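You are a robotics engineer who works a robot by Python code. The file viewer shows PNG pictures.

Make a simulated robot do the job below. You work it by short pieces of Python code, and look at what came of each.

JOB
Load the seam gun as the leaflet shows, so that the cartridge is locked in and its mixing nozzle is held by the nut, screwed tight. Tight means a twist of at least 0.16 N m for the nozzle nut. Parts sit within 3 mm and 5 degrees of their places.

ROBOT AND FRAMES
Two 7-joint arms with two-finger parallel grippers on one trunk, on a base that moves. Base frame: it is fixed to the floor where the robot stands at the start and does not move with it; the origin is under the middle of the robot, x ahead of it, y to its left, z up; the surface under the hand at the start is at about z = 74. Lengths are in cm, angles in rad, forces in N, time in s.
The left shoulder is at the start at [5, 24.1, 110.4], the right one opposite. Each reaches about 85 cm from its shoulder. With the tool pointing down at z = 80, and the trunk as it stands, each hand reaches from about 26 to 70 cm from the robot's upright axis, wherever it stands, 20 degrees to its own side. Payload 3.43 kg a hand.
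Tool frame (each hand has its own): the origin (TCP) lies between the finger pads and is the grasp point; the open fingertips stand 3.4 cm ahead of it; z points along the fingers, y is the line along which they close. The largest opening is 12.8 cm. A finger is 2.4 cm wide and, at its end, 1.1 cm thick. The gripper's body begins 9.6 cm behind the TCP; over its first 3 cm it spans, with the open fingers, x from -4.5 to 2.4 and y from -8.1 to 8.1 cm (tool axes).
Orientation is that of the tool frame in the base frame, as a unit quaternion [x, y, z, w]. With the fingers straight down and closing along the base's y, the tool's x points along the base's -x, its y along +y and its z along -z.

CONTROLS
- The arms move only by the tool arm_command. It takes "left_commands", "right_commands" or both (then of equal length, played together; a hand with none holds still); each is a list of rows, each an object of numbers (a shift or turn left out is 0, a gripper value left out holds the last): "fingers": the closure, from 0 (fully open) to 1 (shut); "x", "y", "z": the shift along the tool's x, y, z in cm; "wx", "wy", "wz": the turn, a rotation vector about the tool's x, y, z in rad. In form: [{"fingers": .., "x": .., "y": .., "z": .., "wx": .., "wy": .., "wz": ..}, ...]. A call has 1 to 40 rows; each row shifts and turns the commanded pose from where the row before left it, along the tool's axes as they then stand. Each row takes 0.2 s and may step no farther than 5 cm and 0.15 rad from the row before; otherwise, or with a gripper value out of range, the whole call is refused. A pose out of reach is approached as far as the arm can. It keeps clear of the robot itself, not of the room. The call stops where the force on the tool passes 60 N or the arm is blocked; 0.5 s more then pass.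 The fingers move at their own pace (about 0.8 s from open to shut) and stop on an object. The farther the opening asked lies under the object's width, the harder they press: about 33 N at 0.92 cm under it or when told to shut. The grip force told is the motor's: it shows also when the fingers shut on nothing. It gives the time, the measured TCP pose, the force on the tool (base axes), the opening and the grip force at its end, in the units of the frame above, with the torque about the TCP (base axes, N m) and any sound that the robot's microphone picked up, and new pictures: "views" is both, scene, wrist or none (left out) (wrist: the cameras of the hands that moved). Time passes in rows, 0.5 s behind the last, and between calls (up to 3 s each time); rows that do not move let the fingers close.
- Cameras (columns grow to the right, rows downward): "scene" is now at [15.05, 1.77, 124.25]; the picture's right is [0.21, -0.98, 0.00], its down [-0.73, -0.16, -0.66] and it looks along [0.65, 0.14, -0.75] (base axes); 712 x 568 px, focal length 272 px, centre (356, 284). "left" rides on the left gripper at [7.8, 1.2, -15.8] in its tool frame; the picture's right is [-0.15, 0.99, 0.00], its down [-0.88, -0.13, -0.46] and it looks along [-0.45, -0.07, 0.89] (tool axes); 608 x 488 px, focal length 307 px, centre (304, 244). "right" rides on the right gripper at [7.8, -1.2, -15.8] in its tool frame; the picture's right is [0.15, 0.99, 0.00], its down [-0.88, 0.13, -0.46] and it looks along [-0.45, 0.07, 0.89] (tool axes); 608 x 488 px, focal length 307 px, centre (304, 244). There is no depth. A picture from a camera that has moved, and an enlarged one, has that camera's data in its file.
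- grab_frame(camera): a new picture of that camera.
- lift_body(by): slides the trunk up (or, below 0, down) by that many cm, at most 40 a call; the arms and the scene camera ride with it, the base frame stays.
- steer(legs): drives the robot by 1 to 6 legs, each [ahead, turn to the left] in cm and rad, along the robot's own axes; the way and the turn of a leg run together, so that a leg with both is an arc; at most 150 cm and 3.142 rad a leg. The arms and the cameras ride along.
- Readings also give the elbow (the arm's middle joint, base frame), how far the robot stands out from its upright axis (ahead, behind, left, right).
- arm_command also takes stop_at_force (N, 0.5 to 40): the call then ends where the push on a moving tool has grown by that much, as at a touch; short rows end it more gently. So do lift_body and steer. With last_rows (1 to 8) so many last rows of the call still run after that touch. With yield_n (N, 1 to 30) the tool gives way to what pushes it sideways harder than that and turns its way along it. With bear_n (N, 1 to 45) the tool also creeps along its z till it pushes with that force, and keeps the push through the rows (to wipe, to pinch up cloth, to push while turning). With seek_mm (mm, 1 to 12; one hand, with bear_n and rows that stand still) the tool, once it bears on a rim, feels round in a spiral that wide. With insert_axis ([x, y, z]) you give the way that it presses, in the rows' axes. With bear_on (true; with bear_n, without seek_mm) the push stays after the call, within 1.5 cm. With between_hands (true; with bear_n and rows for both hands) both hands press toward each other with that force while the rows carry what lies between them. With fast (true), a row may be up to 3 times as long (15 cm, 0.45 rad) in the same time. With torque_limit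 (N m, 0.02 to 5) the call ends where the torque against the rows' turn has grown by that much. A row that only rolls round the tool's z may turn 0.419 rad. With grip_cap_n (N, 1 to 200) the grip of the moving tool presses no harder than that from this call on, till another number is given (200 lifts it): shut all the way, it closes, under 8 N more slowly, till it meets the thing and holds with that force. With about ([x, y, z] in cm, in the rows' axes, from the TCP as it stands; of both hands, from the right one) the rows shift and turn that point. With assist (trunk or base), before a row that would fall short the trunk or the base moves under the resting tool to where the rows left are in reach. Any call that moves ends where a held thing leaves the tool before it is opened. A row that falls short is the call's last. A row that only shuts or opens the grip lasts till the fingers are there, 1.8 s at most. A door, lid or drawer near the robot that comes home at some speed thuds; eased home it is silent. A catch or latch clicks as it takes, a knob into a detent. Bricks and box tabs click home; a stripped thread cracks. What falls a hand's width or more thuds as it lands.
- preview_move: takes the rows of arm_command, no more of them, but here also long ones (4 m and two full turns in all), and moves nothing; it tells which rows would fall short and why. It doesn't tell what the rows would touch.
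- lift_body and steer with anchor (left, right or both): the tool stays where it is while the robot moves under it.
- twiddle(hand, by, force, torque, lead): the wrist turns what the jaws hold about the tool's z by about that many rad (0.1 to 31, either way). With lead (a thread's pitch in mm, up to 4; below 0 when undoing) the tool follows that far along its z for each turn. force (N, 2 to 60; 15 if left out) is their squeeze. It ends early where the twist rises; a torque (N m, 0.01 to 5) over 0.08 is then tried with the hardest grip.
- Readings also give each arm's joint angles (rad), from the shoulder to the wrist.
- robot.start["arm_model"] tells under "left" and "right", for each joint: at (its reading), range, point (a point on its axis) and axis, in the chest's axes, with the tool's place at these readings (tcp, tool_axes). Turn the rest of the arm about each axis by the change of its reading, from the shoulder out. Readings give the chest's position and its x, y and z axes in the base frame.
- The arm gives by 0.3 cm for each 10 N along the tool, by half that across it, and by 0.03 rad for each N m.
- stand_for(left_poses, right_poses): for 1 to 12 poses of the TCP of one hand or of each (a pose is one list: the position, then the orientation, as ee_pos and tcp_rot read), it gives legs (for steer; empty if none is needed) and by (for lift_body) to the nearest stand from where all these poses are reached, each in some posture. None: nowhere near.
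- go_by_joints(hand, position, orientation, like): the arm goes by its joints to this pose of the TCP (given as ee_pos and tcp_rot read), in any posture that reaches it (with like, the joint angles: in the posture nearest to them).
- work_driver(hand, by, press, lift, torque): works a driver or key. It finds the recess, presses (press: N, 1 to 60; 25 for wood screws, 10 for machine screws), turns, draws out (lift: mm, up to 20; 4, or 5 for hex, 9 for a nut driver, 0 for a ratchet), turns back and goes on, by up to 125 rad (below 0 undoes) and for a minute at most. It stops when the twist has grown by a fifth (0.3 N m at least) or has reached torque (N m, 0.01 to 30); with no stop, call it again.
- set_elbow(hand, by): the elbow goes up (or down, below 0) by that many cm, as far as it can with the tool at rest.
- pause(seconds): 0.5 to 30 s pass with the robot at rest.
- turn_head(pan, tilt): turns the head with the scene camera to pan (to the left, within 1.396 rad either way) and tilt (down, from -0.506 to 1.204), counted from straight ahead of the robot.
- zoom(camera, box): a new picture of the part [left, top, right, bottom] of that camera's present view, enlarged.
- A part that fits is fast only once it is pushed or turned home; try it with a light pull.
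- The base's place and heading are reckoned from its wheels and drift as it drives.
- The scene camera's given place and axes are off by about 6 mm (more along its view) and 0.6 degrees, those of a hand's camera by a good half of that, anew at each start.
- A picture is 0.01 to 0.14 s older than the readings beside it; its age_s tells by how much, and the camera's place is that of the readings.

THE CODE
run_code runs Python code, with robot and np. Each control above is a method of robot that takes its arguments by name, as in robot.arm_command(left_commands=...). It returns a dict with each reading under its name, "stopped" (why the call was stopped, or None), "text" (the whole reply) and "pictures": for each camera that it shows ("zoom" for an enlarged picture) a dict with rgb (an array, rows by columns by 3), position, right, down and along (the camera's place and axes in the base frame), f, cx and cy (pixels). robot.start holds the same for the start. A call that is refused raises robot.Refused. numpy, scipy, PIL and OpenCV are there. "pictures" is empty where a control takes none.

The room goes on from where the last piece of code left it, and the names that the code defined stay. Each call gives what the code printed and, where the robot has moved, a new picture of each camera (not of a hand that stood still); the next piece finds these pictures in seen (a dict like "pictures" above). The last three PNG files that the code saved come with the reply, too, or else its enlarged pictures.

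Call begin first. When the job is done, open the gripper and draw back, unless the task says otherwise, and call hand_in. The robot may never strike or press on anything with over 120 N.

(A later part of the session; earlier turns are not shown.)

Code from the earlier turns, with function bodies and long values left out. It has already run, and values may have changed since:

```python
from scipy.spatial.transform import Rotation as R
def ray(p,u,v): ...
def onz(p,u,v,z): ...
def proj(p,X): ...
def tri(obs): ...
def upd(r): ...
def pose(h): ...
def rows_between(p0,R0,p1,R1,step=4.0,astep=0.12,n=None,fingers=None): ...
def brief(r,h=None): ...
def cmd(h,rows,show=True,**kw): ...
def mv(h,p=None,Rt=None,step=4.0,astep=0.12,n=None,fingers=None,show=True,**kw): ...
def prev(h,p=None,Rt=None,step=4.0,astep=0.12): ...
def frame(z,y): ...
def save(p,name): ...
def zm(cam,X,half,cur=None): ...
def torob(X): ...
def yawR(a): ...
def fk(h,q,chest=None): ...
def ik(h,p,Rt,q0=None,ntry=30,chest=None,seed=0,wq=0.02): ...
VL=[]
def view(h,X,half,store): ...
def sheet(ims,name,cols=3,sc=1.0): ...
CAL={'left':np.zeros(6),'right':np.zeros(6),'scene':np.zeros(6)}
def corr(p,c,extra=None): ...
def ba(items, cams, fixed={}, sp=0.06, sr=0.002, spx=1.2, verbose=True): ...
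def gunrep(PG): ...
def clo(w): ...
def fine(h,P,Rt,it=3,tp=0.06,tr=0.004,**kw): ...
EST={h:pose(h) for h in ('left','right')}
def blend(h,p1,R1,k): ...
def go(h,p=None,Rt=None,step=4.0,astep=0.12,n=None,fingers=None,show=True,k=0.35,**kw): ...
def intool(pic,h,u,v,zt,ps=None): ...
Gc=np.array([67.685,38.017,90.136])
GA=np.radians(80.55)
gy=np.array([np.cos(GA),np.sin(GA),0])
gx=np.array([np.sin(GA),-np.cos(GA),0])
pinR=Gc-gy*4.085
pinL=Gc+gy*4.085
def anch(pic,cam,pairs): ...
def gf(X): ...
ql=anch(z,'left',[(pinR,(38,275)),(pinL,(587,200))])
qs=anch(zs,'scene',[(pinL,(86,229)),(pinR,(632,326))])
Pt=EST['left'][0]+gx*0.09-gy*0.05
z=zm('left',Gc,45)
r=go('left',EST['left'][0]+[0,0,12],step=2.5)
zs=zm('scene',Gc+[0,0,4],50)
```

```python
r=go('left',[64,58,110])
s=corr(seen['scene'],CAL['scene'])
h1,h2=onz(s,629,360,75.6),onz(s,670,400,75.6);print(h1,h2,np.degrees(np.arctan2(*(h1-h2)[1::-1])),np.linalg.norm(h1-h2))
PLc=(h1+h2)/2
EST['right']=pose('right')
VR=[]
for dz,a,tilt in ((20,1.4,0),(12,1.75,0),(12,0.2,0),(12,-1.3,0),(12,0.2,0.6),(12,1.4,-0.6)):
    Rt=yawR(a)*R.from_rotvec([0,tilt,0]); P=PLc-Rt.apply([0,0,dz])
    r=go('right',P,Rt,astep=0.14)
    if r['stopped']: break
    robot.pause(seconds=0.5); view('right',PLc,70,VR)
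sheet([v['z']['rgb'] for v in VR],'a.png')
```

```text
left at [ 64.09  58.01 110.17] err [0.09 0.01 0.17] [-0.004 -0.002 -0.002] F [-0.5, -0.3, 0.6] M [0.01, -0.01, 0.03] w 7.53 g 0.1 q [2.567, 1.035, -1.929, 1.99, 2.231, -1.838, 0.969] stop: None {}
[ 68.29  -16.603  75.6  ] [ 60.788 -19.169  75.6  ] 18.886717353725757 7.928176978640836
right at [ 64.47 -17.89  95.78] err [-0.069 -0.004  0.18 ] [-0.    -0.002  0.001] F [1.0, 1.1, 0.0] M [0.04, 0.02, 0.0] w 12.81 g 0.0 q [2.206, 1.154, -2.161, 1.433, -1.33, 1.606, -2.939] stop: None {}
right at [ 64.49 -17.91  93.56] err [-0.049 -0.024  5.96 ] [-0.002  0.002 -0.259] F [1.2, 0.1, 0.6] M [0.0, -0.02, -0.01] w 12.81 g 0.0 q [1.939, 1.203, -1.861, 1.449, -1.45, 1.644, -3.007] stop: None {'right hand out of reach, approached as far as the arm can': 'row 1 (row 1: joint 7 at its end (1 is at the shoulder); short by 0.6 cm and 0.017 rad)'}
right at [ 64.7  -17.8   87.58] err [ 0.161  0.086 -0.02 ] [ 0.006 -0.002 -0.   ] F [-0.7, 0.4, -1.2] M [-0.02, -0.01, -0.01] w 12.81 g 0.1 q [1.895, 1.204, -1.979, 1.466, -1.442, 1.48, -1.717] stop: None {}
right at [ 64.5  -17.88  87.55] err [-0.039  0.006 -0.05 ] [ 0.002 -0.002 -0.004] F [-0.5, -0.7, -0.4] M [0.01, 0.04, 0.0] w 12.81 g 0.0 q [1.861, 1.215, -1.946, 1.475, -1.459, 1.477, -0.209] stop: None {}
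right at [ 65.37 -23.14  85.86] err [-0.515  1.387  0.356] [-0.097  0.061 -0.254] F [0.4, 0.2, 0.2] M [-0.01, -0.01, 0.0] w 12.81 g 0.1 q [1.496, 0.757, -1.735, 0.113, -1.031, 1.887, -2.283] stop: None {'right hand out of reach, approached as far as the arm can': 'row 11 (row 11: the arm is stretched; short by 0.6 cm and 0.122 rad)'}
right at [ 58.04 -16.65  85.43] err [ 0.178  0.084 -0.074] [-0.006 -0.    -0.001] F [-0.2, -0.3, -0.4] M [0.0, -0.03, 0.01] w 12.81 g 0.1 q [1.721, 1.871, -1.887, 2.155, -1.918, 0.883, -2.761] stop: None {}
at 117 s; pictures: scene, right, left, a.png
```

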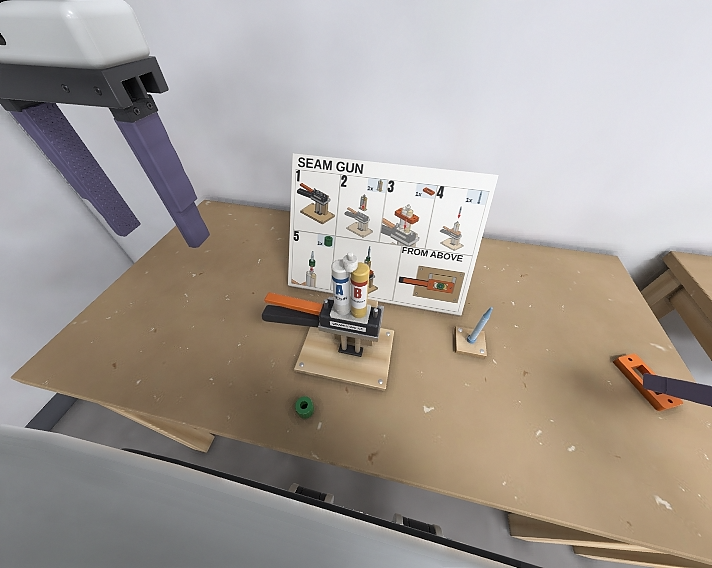

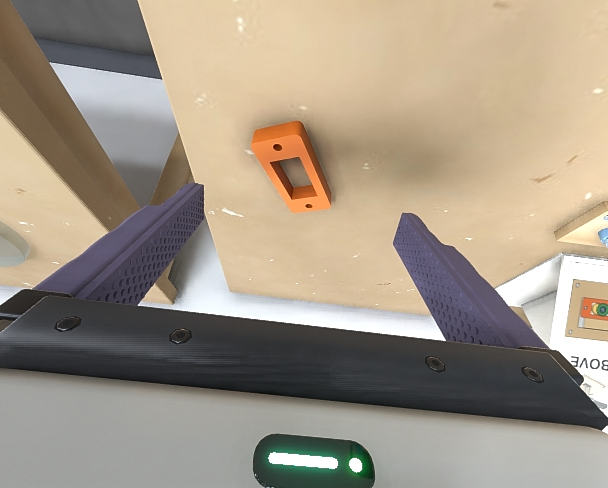

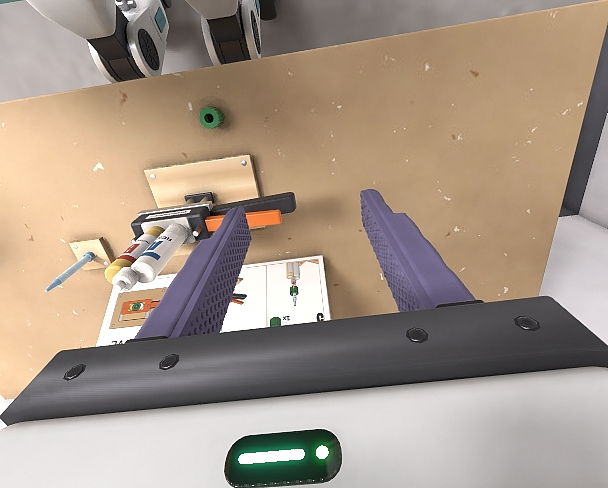

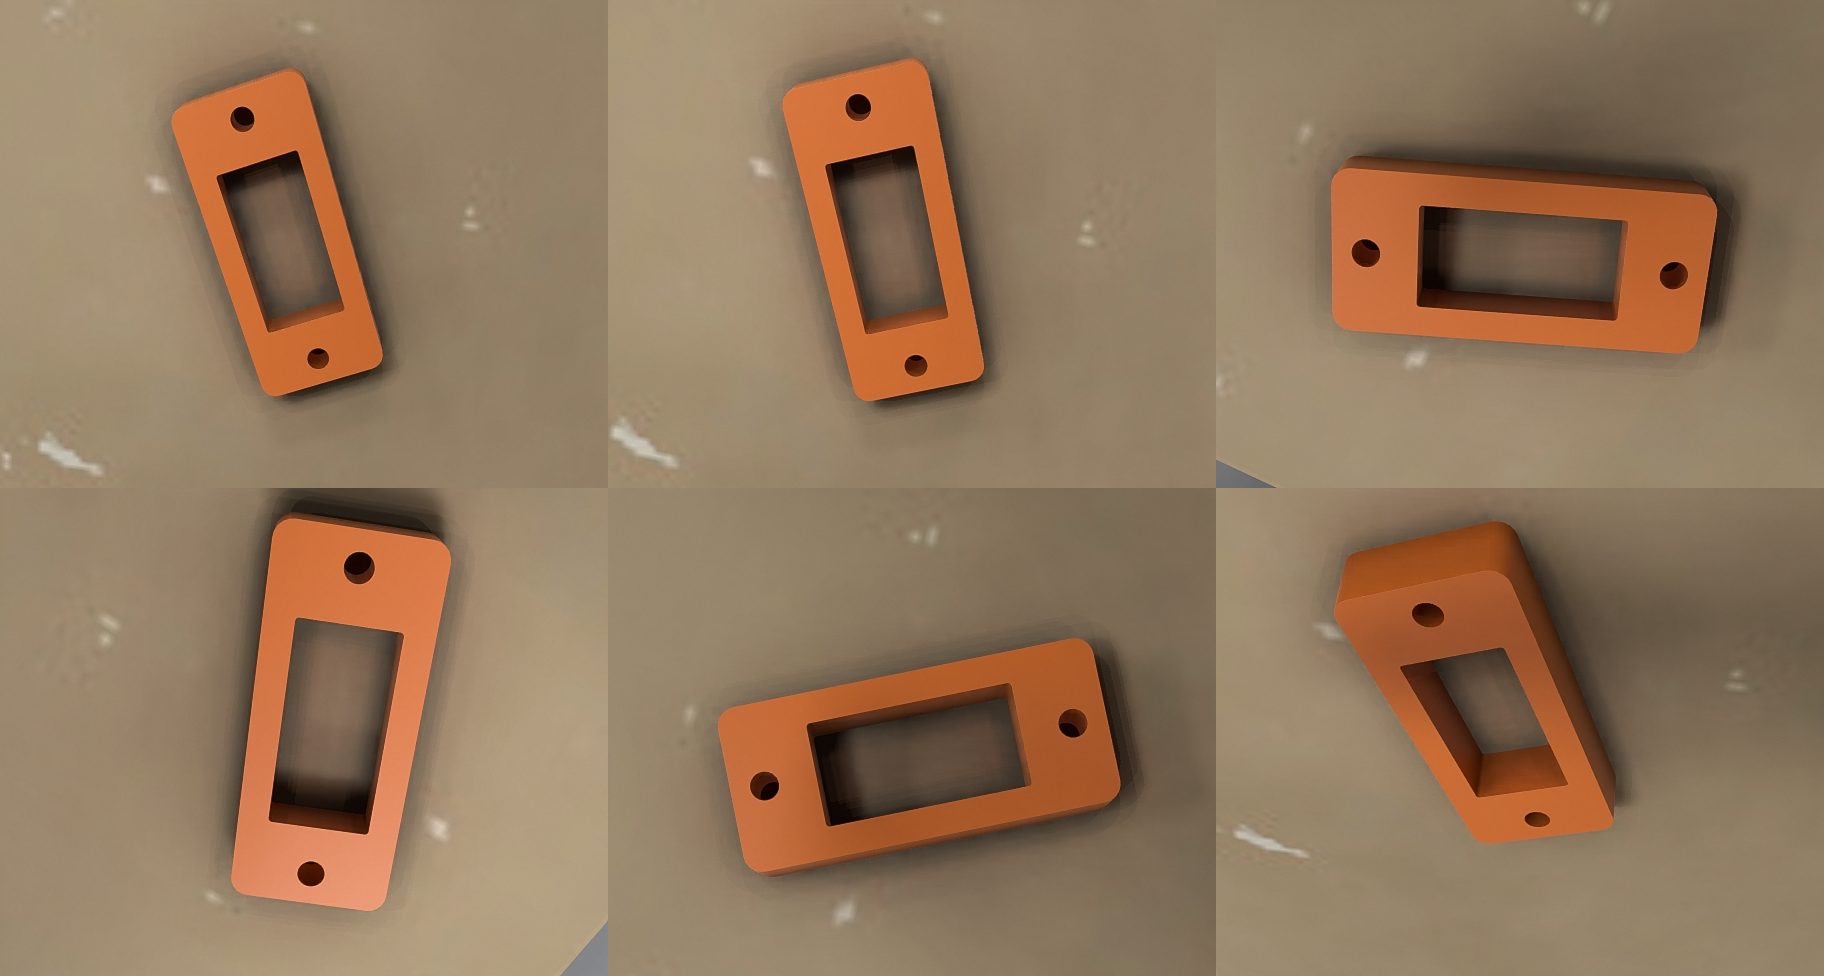

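```python
obsR=[dict(hN=(242,119),hF=(318,358),NR=(216,176),NL=(298,150),FR=(268,333),FL=(344,310)),
dict(hN=(250,107),hF=(308,365),NR=(217,164),NL=(305,145),FR=(256,334),FL=(340,318)),
dict(hN=(149,253),hF=(457,275),NL=(204,205),FL=(412,220),NR=(200,306),FR=(401,321)),
dict(hF=(359,79),hN=(311,386),FL=(296,129),FR=(404,145),NL=(268,333),NR=(368,346)),
dict(hN=(156,298),hF=(465,235),NL=(198,236),FL=(403,195),NR=(219,339),FR=(424,298)),
dict(hN=(212,126),hF=(321,331),NR=(184,178),NL=(288,159),FR=(261,309),FL=(352,297))]
itR=[('right',v['z'],o) for v,o in zip(VR,obsR)]
C,PP=ba(itR,['right'],sp=0.08);CAL['right']=C['right']
d=PP['hF']-PP['hN'];PA=np.arctan2(d[1],d[0]);PLc=(PP['hF']+PP['hN'])/2
print(np.linalg.norm(d),np.degrees(PA),PLc,np.linalg.norm(PP['NL']-PP['NR']),np.linalg.norm(PP['NL']-PP['FL']))
q=corr(VR[2]['z'],CAL['right'])
def pf(X): X=X-PLc;return np.array([X[0]*np.cos(PA)+X[1]*np.sin(PA),-X[0]*np.sin(PA)+X[1]*np.cos(PA)])
print([pf(onz(q,u,v,PLc[2])) for u,v in ((115,250),(494,275),(300,181),(300,342))])
for P,a in (([PLc[0],PLc[1],78],PA-np.pi/2),([PLc[0],PLc[1],78],PA),([67.7,38,93.5],GA-np.pi/2),([67.7,38,108],GA-np.pi/2),([67.7,38,93.5],GA-1.5*np.pi),([67.7,38,108],GA-1.5*np.pi),([67.7,38,108],GA)):
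    print(P,round(a,2))
    for m,qq in ik('right',np.array(P),yawR(a),q0=np.array([1.9,0.8,-1.9,1.5,-1.4,1.4,0]),ntry=5): print('  ',round(m,2),qq,fk('right',qq)[2][3])
```

```text
chi2 7.429704923513767 dof 54
right [0.032 0.162 0.12 ] [-0.    -0.001 -0.001] sd [0.12  0.144 0.264 0.004 0.004 0.004]
[[-0.006 -0.009  0.021 -0.    -0.     0.   ]
 [-0.     0.001  0.003 -0.     0.     0.   ]
 [-0.026 -0.039 -0.005 -0.001  0.    -0.   ]
 [ 0.028 -0.    -0.007 -0.    -0.001 -0.   ]
 [-0.014 -0.003 -0.007 -0.     0.     0.   ]
 [ 0.019  0.05  -0.005  0.001 -0.     0.   ]]
FL [ 67.014 -16.571  75.607] [0.063 0.058 0.155]
FR [ 67.76  -19.231  75.594] [0.067 0.057 0.157]
NL [ 61.764 -18.042  75.62 ] [0.063 0.056 0.149]
NR [ 62.505 -20.693  75.609] [0.062 0.06  0.15 ]
hF [ 68.71  -17.509  75.591] [0.072 0.058 0.158]
hN [ 60.792 -19.757  75.608] [0.068 0.059 0.148]
8.230973321687136 15.850546537995553 [ 64.751 -18.633  75.6  ] 2.7529771157533087 5.451877252756944
[array([-4.963,  0.052]), array([5.151, 0.113]), array([-0.202,  2.221]), array([ 0.099, -2.173])]
[np.float64(64.75148954573638), np.float64(-18.633067657448144), 78] -1.29
   0.64 [ 1.347  1.192 -1.552  1.396 -1.62   1.37  -0.246] [ 35.332 -17.531 107.681]
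   0.22 [ 0.648  0.971 -0.444  1.397  1.051 -1.751  2.785] [ 35.296 -14.518  97.176]
   0.15 [-1.003  2.279  0.251  1.397  2.229 -0.87   2.723] [ 41.481 -13.721 119.999]
[np.float64(64.75148954573638), np.float64(-18.633067657448144), 78] 0.28
   0.64 [ 1.348  1.192 -1.554  1.397 -1.62   1.369 -1.817] [ 35.331 -17.532 107.696]
   0.39 [ 0.799  1.087 -0.745  1.397  1.226 -1.621  1.275] [ 34.791 -16.161 100.765]
[67.7, 38, 93.5] -0.16
   0.37 [ 1.905 -0.033 -1.741  1.462 -1.216  1.436 -0.142] [ 56.905  10.141 120.433]
[67.7, 38, 108] -0.16
   0.33 [ 2.241 -0.076 -1.749  1.234 -0.869  1.6   -0.326] [ 52.241  12.309 129.423]
   0.21 [ 2.272 -0.082 -1.793  1.234  2.318 -1.575  2.794] [ 51.711  12.583 130.099]
[67.7, 38, 93.5] -3.31
   0.16 [ 2.183 -0.128 -2.058  1.462 -0.842  1.177  2.839] [ 53.653  13.474 127.372]
[67.7, 38, 108] -3.31
   0.29 [ 2.38  -0.115 -1.945  1.234 -0.661  1.497  2.709] [ 49.778  13.858 132.231]
[67.7, 38, 108] 1.41
   0.34 [ 2.164 -0.066 -1.643  1.235  2.166 -1.663  1.294] [ 53.457  11.806 127.697]
   0.33 [ 2.231 -0.074 -1.736  1.234 -0.883  1.608 -1.89 ] [ 52.399  12.228 129.212]
at 117 s; pictures: none, as the robot has not moved
```

```python
print('post top',[gf(tri([(corr(VL[1]['z'],CAL['left']),*a),(corr(VL[7]['z'],CAL['left']),*b)])[0]) for a,b in (((179,403),(275,349)),((488,372),(513,380)))])
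Rp=yawR(PA-np.pi/2)
r=go('right',[62,-17,88],yawR(0.6),astep=0.14)
r=go('right',[PLc[0],PLc[1],86],Rp,astep=0.14,fingers=clo(6.6))
r=go('right',[PLc[0],PLc[1],81],Rp,step=1.5)
r=upd(robot.pause(seconds=2))
v=view('right',PLc,90,VR)
```

```text
post top [array([ 4.449, -4.   , 87.383]), array([ 4.379,  3.954, 87.492])]
right at [ 62.12 -16.93  88.13] err [0.12 0.07 0.13] [-0.002  0.001 -0.001] F [0.0, 0.6, 0.9] M [-0.02, 0.0, -0.02] w 12.81 g 0.0 q [1.756, 1.302, -1.775, 1.595, -1.524, 1.545, -2.059] stop: None {}
right at [ 64.78 -18.7   85.95] err [ 0.029 -0.067 -0.05 ] [ 0.006 -0.003 -0.004] F [-0.4, 0.4, -0.9] M [0.0, -0.01, -0.01] w 6.61 g 0.1 q [1.703, 1.216, -1.789, 1.433, -1.508, 1.48, -0.241] stop: None {}
right at [ 64.86 -18.67  81.12] err [ 0.109 -0.037  0.12 ] [-0.004 -0.001 -0.002] F [-0.5, 1.1, 0.2] M [-0.02, -0.01, -0.01] w 6.61 g 0.1 q [1.663, 1.192, -1.892, 1.415, -1.503, 1.346, -0.243] stop: None {}
at 126 s; pictures: scene, right, 194_zoom.png
```

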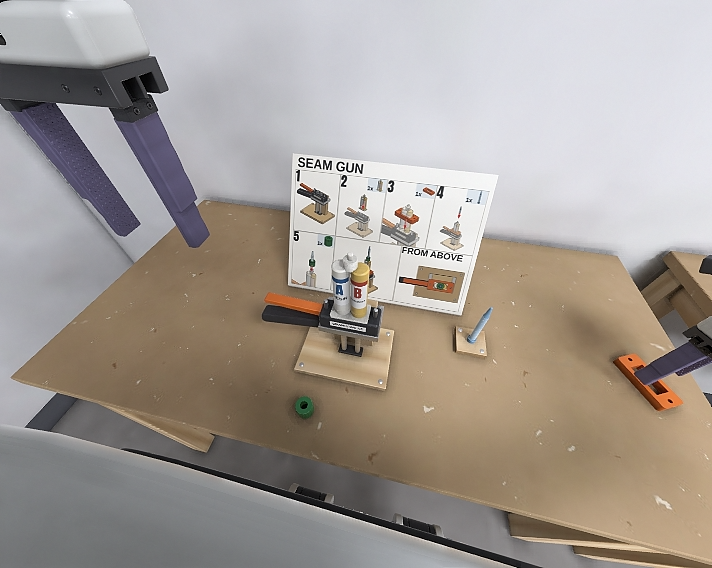

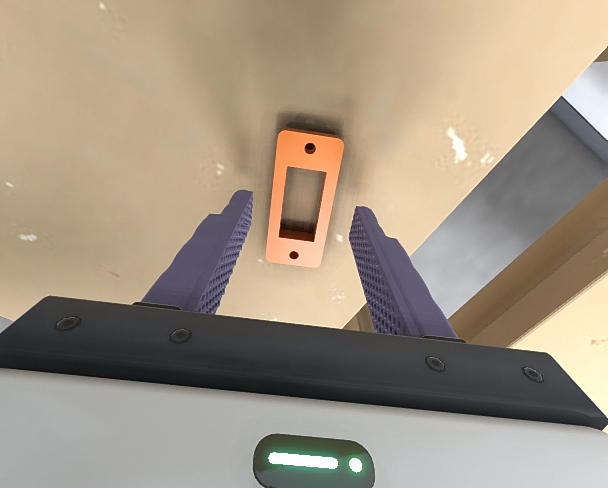

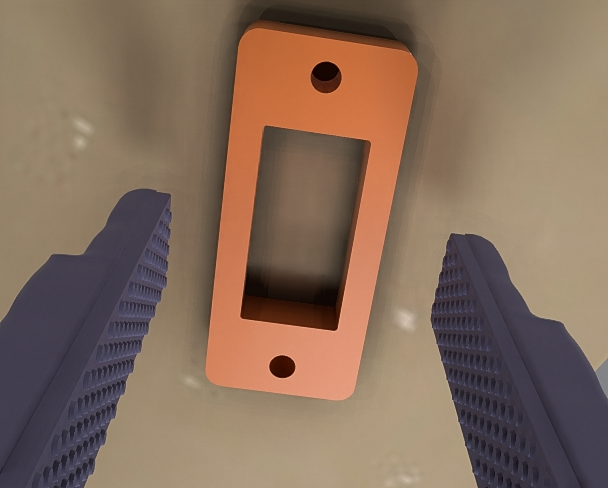

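```python
q=corr(v['z'],CAL['right']);print(onz(q,326,77,75.6),onz(q,282,367,75.6),PP['hF'],PP['hN'])
r=go('right',[PLc[0],PLc[1],77.72],Rp,step=0.6,stop_at_force=4)
r=go('right',fingers=clo(5.0),n=1)
r=go('right',fingers=1.0,n=1,grip_cap_n=25)
r=go('right',n=2)
zgr=EST['right'][0][2]
z0=zm('right',PLc,90);ps0=pose('right')
r=go('right',EST['right'][0]+[0,0,4],step=1)
z=zm('right',PLc+[0,0,4],90)
sheet([z0['rgb'],z['rgb']],'a.png',cols=2)
```

```text
[ 68.746 -17.445  75.6  ] [ 60.838 -19.68   75.6  ] [ 68.71  -17.509  75.591] [ 60.792 -19.757  75.608]
right at [ 64.87 -18.57  77.58] err [ 0.119  0.063 -0.14 ] [-0.004  0.001 -0.002] F [0.5, 0.5, -0.5] M [0.02, -0.01, 0.01] w 6.61 g 0.1 q [1.59, 1.171, -1.902, 1.389, -1.508, 1.264, -0.244] stop: None {}
right at [ 64.83 -18.71  77.65] err [ 0.037 -0.099 -0.021] [-0.003  0.001 -0.001] F [0.2, 0.1, 0.2] M [0.03, -0.01, 0.01] w 4.99 g 0.1 q [1.592, 1.173, -1.902, 1.391, -1.508, 1.265, -0.244] stop: None {'left_mean force': [0.01, -0.22, 0.05], 'right_mean force': [-0.25, -0.15, 0.44]}
right at [ 64.82 -18.71  77.65] err [ 0.014 -0.064 -0.014] [-0.002  0.001 -0.001] F [-0.5, 0.5, 0.1] M [0.01, -0.01, -0.01] w 4.31 g 22.6 q [1.592, 1.173, -1.902, 1.391, -1.508, 1.265, -0.244] stop: None {'left_mean force': [-0.03, -0.18, 0.25], 'right_mean force': [0.52, -0.16, -0.15]}
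right at [ 64.82 -18.71  77.65] err [ 0.009 -0.042 -0.009] [-0.001 -0.002 -0.001] F [0.1, -0.7, 0.6] M [-0.02, 0.01, -0.01] w 4.31 g 23.0 q [1.592, 1.173, -1.902, 1.391, -1.508, 1.265, -0.244] stop: None {'left_mean force': [-0.17, -0.15, 0.0], 'right_mean force': [-0.15, 0.2, -0.23]}
right at [ 64.72 -18.63  81.68] err [-0.094  0.053  0.024] [-0.001 -0.001 -0.   ] F [1.0, -0.3, -0.7] M [-0.04, -0.01, 0.0] w 4.31 g 22.2 q [1.663, 1.203, -1.864, 1.426, -1.511, 1.37, -0.239] stop: None {}
at 131 s; pictures: scene, right, a.png
```

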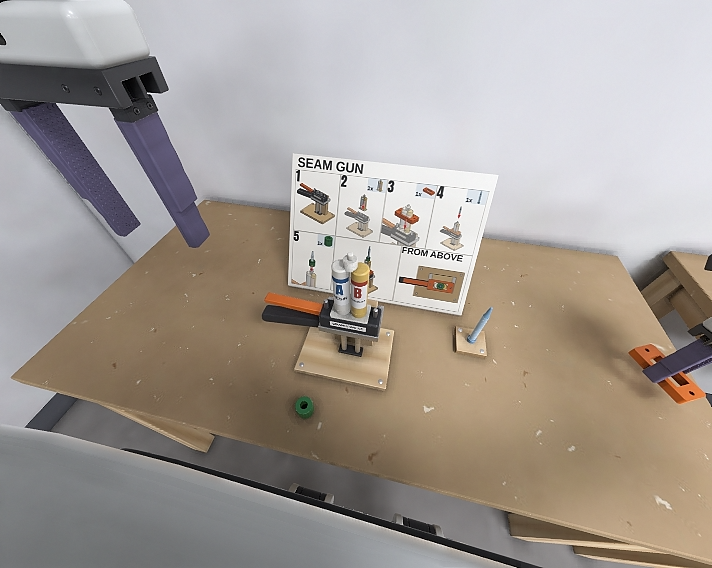

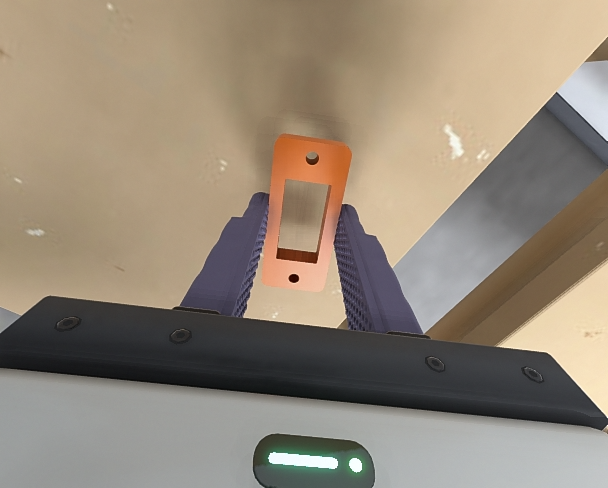

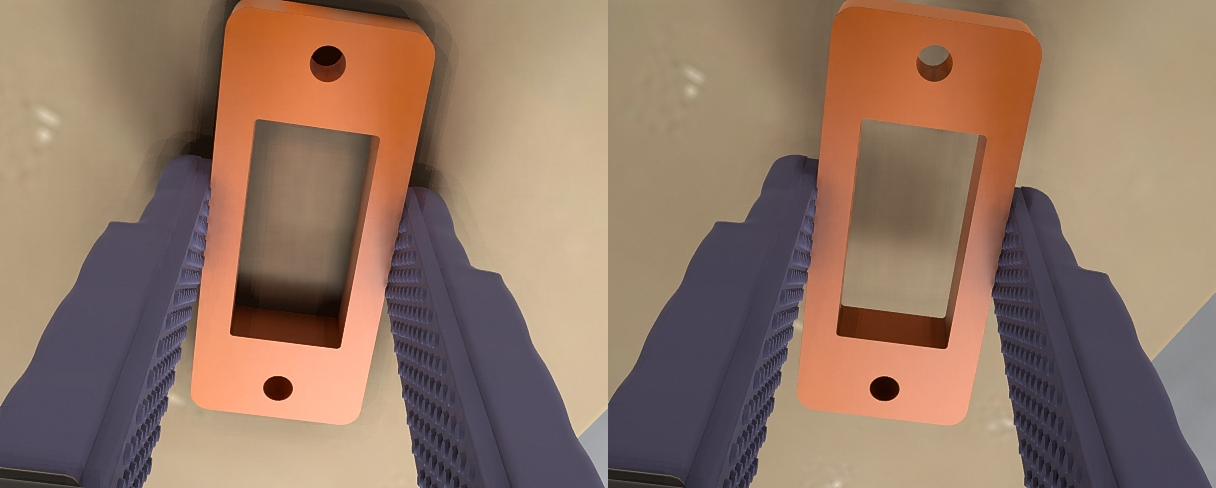

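```python
hA=intool(z,'right',934-608,63,2.06);hB=intool(z,'right',884-608,388,2.06);print(hA,hB,(hA+hB)/2,np.degrees(np.arctan2((hA-hB)[1],(hA-hB)[0])))
r=go('left',[62,72,104])
Rg2=yawR(GA-np.pi/2)
r=go('right',[62,-5,106],yawR(-0.8))
prev('right',[Gc[0],Gc[1],107.5],Rg2)
r=go('right',[Gc[0],Gc[1],107.5],Rg2,step=3)
z=zm('right',[Gc[0],Gc[1],102],90); zs=zm('scene',Gc+[0,0,8],62)
sheet([z['rgb'],zs['rgb']],'a.png',cols=2)
```

```text
[ 4.065 -0.139  2.06 ] [-4.189 -0.1    2.06 ] [-0.062 -0.119  2.06 ] -0.27004818601132474
left at [ 62.28  70.36 104.95] err [ 0.28 -1.64  0.95] [-0.001 -0.001  0.001] F [-0.2, -0.7, 0.9] M [0.01, 0.04, -0.01] w 7.53 g 0.1 q [2.89, 1.484, -2.29, 2.122, 1.995, -2.018, 0.712] stop: None {'left hand out of reach, approached as far as the arm can': 'row 4 (row 4: joint 1, 6 at its end (1 is at the shoulder); short by 2.0 cm and 0.0 rad)'}
right at [ 62.06  -5.09 106.04] err [ 0.06 -0.09  0.04] [ 0.001  0.003 -0.   ] F [0.1, -0.1, -0.1] M [-0.01, 0.01, 0.02] w 4.31 g 22.7 q [2.093, 1.094, -1.632, 1.702, -1.267, 1.936, -0.291] stop: None {}
every row is in reach
right at [ 67.59  38.01 107.63] err [-0.095 -0.007  0.13 ] [-0.001  0.002  0.004] F [0.5, -0.2, 0.0] M [0.01, 0.03, 0.03] w 4.31 g 23.0 q [2.054, -0.061, -1.506, 1.25, -1.119, 1.747, -0.22] stop: None {}
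at 138 s; pictures: scene, right, left, a.png
```

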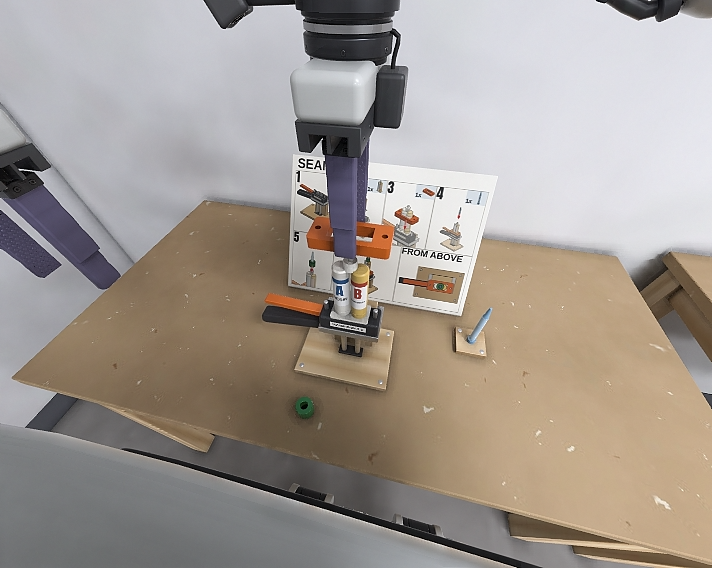

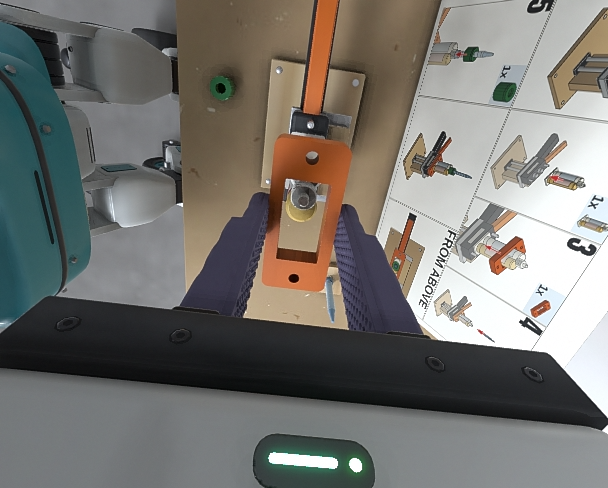

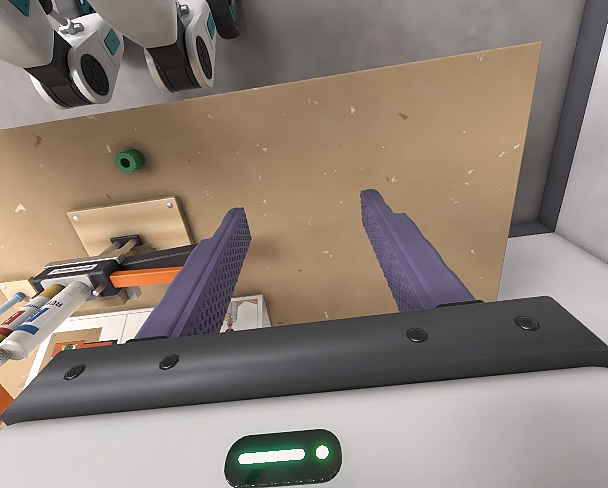

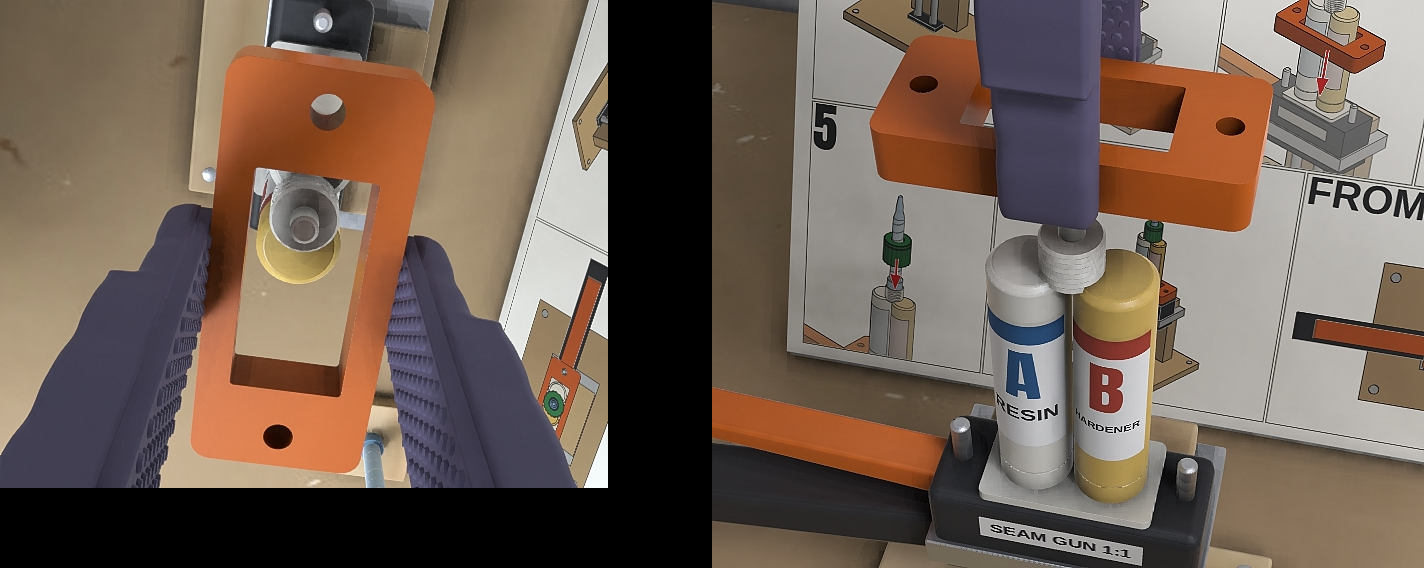

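```python
t=intool(z,'right',304,226,107.55-101.7);print('tip in tool',t,'pinL',intool(z,'right',322,20,107.55-90.75))
qs=anch(zs,'scene',[(pinL,(249,424)),(pinR,(475,465))]);qr=corr(z,CAL['right'])
print('B top',gf(tri([(qs,406,272),(qr,299,243)])[0]))
print('holes',gf(tri([(qs,211,84),(qr,327,112)])[0]),gf(tri([(qs,518,126),(qr,278,436)])[0]))
pc=np.array([-0.062,-0.119,0])
P=EST['right'][0]+Rg2.apply([t[0]-pc[0],t[1]-pc[1],0]);P[2]=103.8;print(gf(P))
r=go('right',P,step=0.8,stop_at_force=3)
z=zm('right',[Gc[0],Gc[1],101.7],75); zs=zm('scene',Gc+[0,0,6],56)
sheet([z['rgb'],zs['rgb']],'a.png',cols=2)
```

```text
tip in tool [0.264 0.064 5.85 ] pinL [ 4.447  0.115 16.8  ]
scene shift [array([0.068, 0.082, 0.   ]), array([ 0.103, -0.042,  0.   ])]
B top [ 0.081 -1.304 99.324]
holes [ -0.059   3.981 105.358] [ -0.039  -4.241 105.408]
[  0.151   0.318 103.8  ]
right at [ 67.8   38.24 103.93] err [-0.086 -0.066  0.13 ] [ 0.    -0.001  0.002] F [0.8, 0.1, -0.5] M [0.02, 0.01, 0.0] w 4.31 g 22.5 q [1.995, -0.052, -1.545, 1.318, -1.161, 1.679, -0.188] stop: None {}
at 140 s; pictures: scene, right, a.png
```

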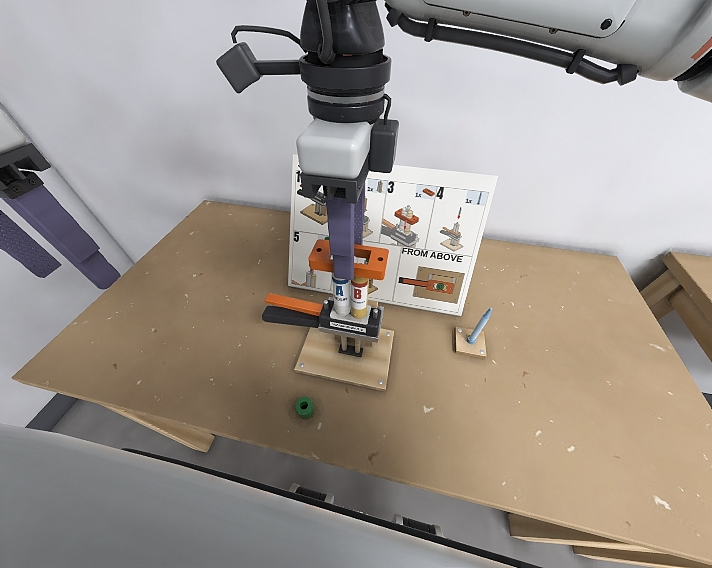

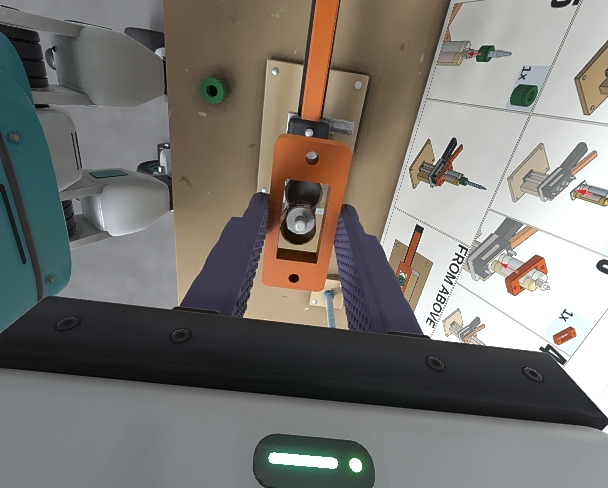

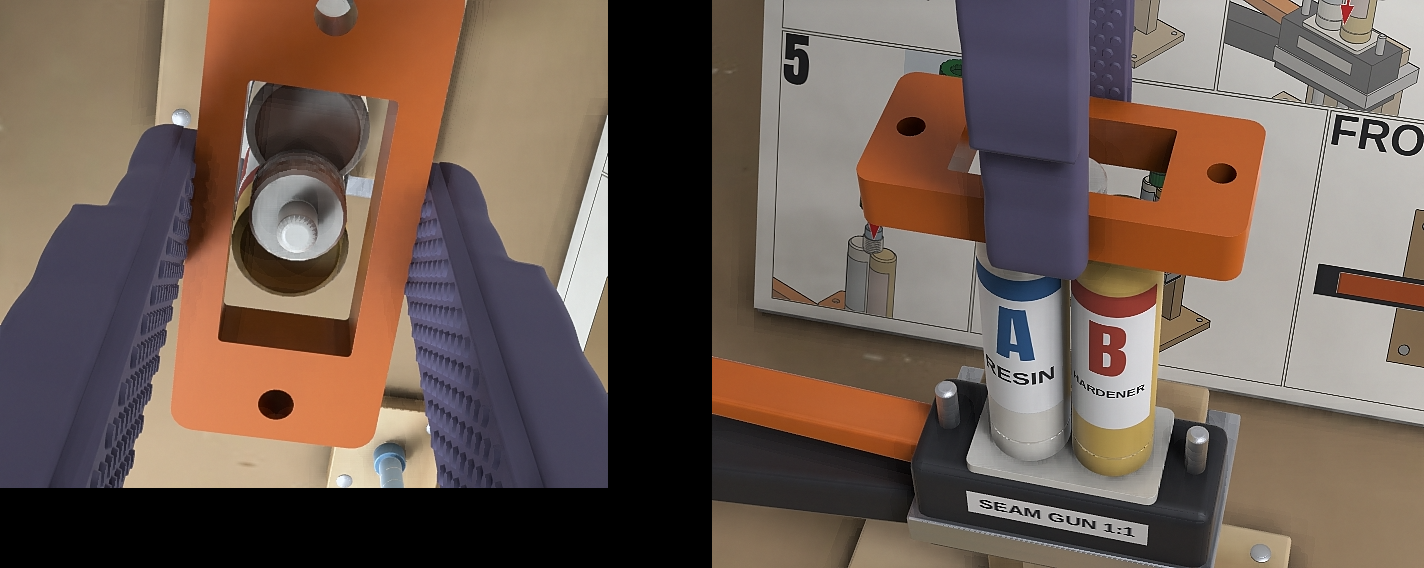

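```python
zt=EST['right'][0][2]
W=[intool(z,'right',u,v,2.06) for u,v in ((247,80),(399,101),(218,342),(351,357))];wc=np.mean(W,0);print(W,wc)
print('tip',intool(z,'right',296,236,zt-101.7),'A',intool(z,'right',308,131,zt-99.15),'B',intool(z,'right',289,244,zt-99.15))
qs=anch(zs,'scene',[(pinL,(235,387)),(pinR,(486,434))]);qr=corr(z,CAL['right'])
print('holes scene',gf(onz(qs,199,126,zt-2.06)),gf(onz(qs,510,173,zt-2.06)))
print('tip world',gf(onz(qr,296,236,101.7)))
```

```text
[array([ 2.696, -1.526,  2.06 ]), array([2.71 , 1.258, 2.06 ]), array([-2.81 , -1.487,  2.06 ]), array([-2.767,  1.274,  2.06 ])] [-0.043 -0.12   2.06 ]
tip [-0.26  -0.225  2.145] A [ 1.059 -0.188  4.695] B [-1.605 -0.233  4.695]
scene shift [array([0.014, 0.063, 0.   ]), array([ 0.109, -0.031,  0.   ])]
holes scene [ -0.069   4.107 101.785] [ -0.083  -3.978 101.785]
tip world [ -0.143  -0.059 101.7  ]
at 140 s; pictures: none, as the robot has not moved
```

```python
P=EST['right'][0]-gy*0.17-gx*0.09
r=go('right',P,n=1,k=0)
r=go('right',P-[0,0,2.6],step=0.25,stop_at_force=4,k=0.15)
z=zm('right',EST['right'][0]-[0,0,2],75); zs=zm('scene',Gc+[0,0,6],56)
sheet([z['rgb'],zs['rgb']],'a.png',cols=2)
```

```text
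right at [ 67.72  38.11 103.9 ] err [-0.019 -0.02   0.055] [-0.001 -0.002  0.002] F [-0.8, -0.6, -0.7] M [-0.02, 0.01, 0.01] w 4.31 g 22.5 q [1.997, -0.047, -1.543, 1.323, -1.159, 1.679, -0.187] stop: None {}
right at [ 67.76  38.22 101.27] err [0.021 0.09  0.024] [ 0.    -0.     0.002] F [0.2, 0.2, -0.4] M [0.02, 0.02, 0.01] w 4.31 g 22.7 q [1.969, -0.04, -1.588, 1.367, -1.176, 1.62, -0.175] stop: None {}
at 143 s; pictures: scene, right, a.png
```

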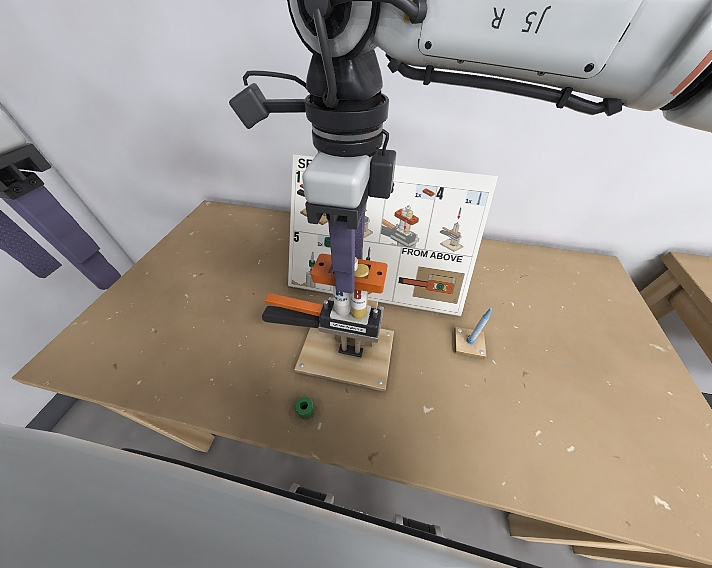

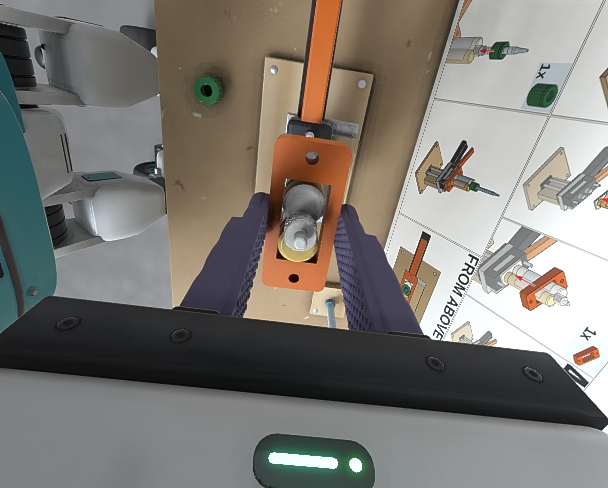

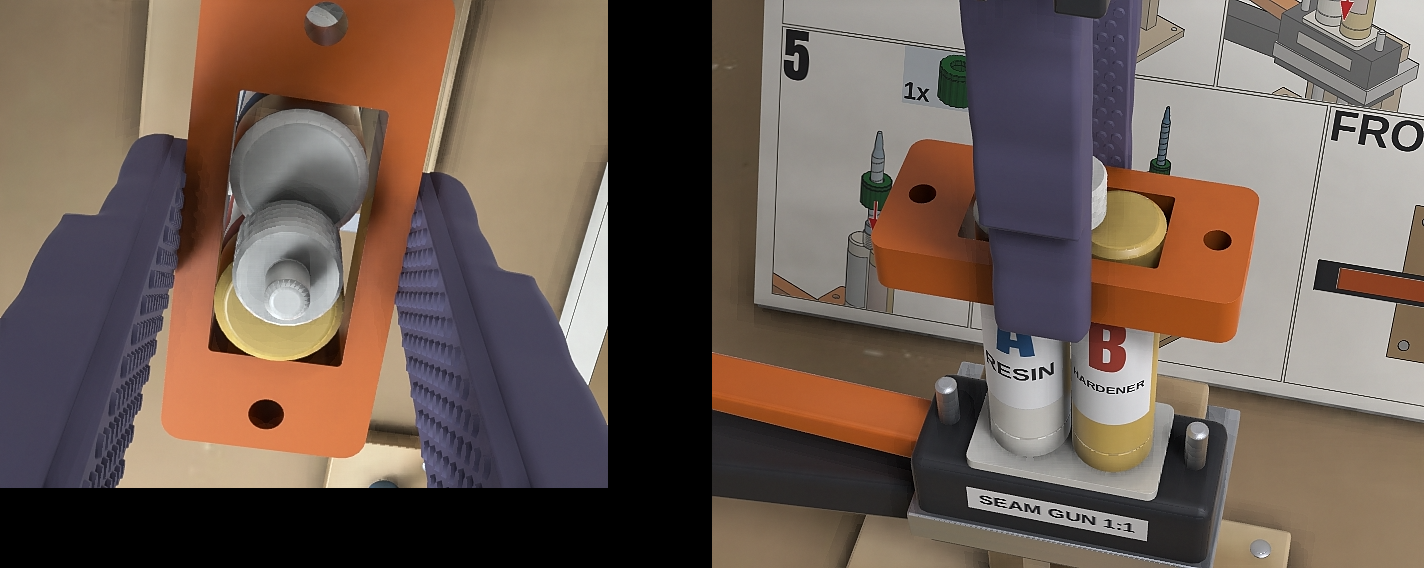

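```python
P=EST['right'][0]-gx*0.04;P[2]=94.85
r=go('right',P,step=0.5,stop_at_force=4,k=0.15)
z=zm('right',EST['right'][0]-[0,0,2],85); zs=zm('scene',Gc+[0,0,4],45)
sheet([z['rgb'],zs['rgb']],'a.png',cols=2)
```

```text
right at [67.66 38.31 94.87] err [-0.043  0.16   0.02 ] [ 0.    -0.     0.001] F [0.7, -0.6, -0.2] M [0.01, -0.02, 0.01] w 4.31 g 23.1 q [1.871, -0.031, -1.665, 1.445, -1.26, 1.51, -0.133] stop: None {}
at 146 s; pictures: scene, right, a.png
```

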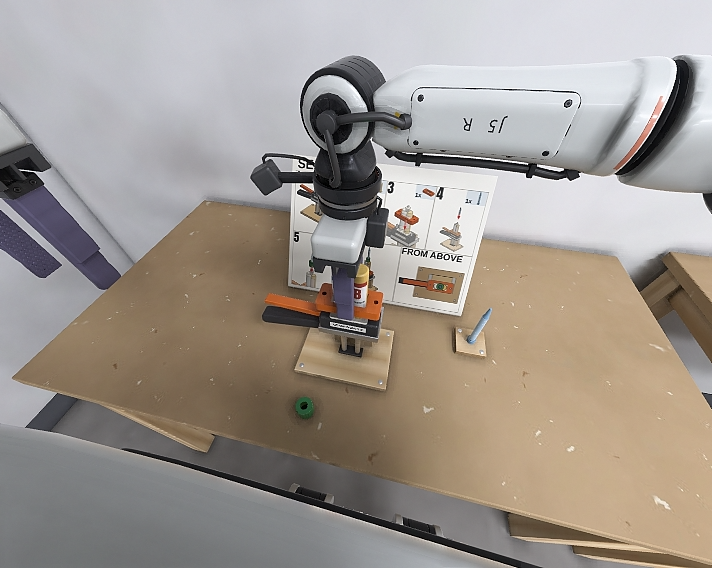

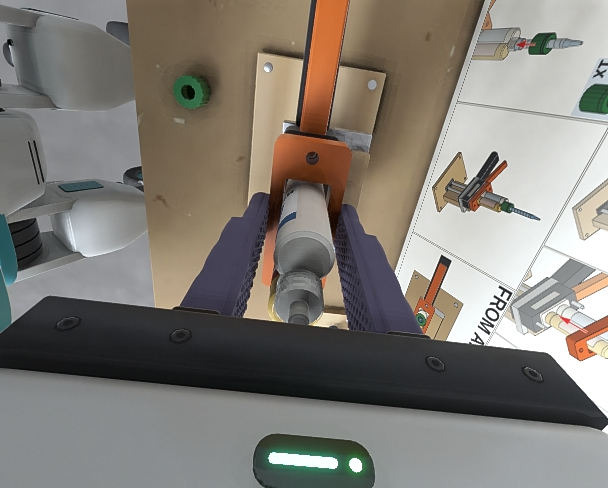

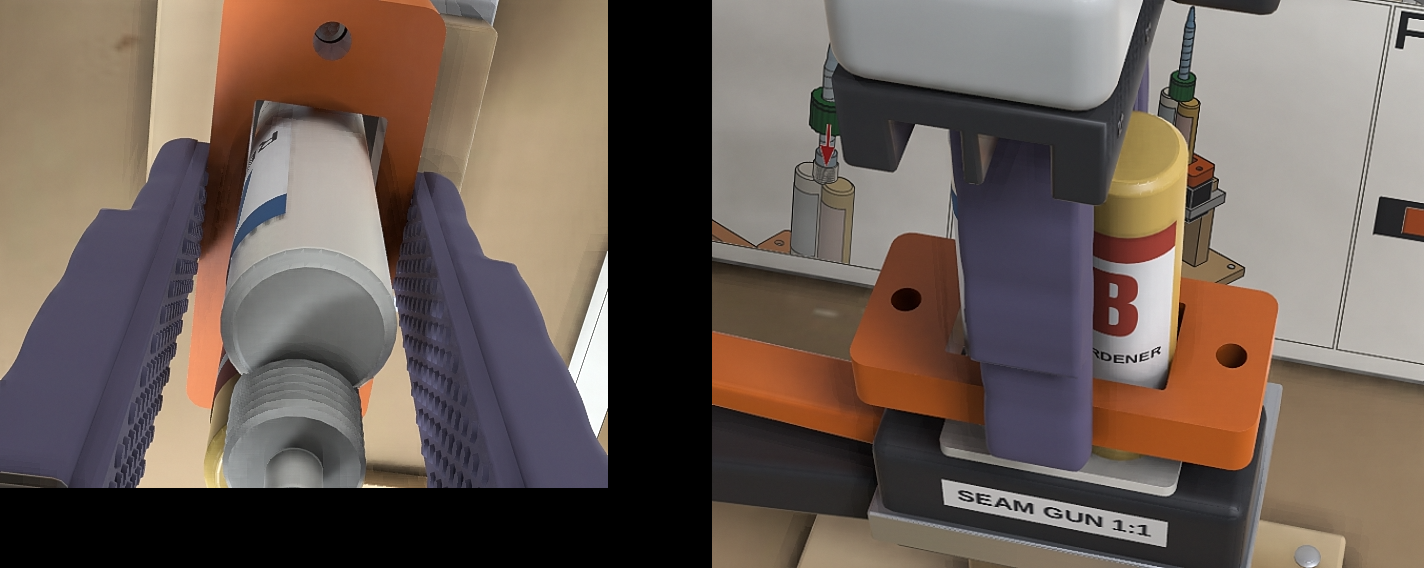

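```python
P=EST['right'][0].copy();P[2]=92.55
r=go('right',P,step=0.2,stop_at_force=6,k=0.15)
r=upd(robot.pause(seconds=0.5));print(r['right_mean force'],r['right_moment'],r['right_ee_pos'])
z=zm('right',EST['right'][0]-[0,0,2],85); zs=zm('scene',Gc+[0,0,2],36)
sheet([z['rgb'],zs['rgb']],'a.png',cols=2)
```

```text
right at [67.74 38.16 93.13] err [ 0.044 -0.014  0.58 ] [ 0.002 -0.002  0.001] F [-1.2, 0.1, 1.1] M [0.02, -0.05, 0.03] w 4.31 g 22.4 q [1.843, -0.028, -1.688, 1.464, -1.288, 1.48, -0.122] stop: stopped in row 12 (right hand): the force on the tool changed by as much as was asked; the commanded pose now lies on the row's line, as far along as the tool got {'heard': 'snap', 'stopped in row 12 (right hand)': "the force on the tool changed by as much as was asked; the commanded pose now lies on the row's line, as far along as the tool got"}
[-0.02, -0.18, 0.34] [0.03, -0.09, 0.0] [67.74, 38.16, 93.13]
at 149 s; pictures: scene, right, a.png
```

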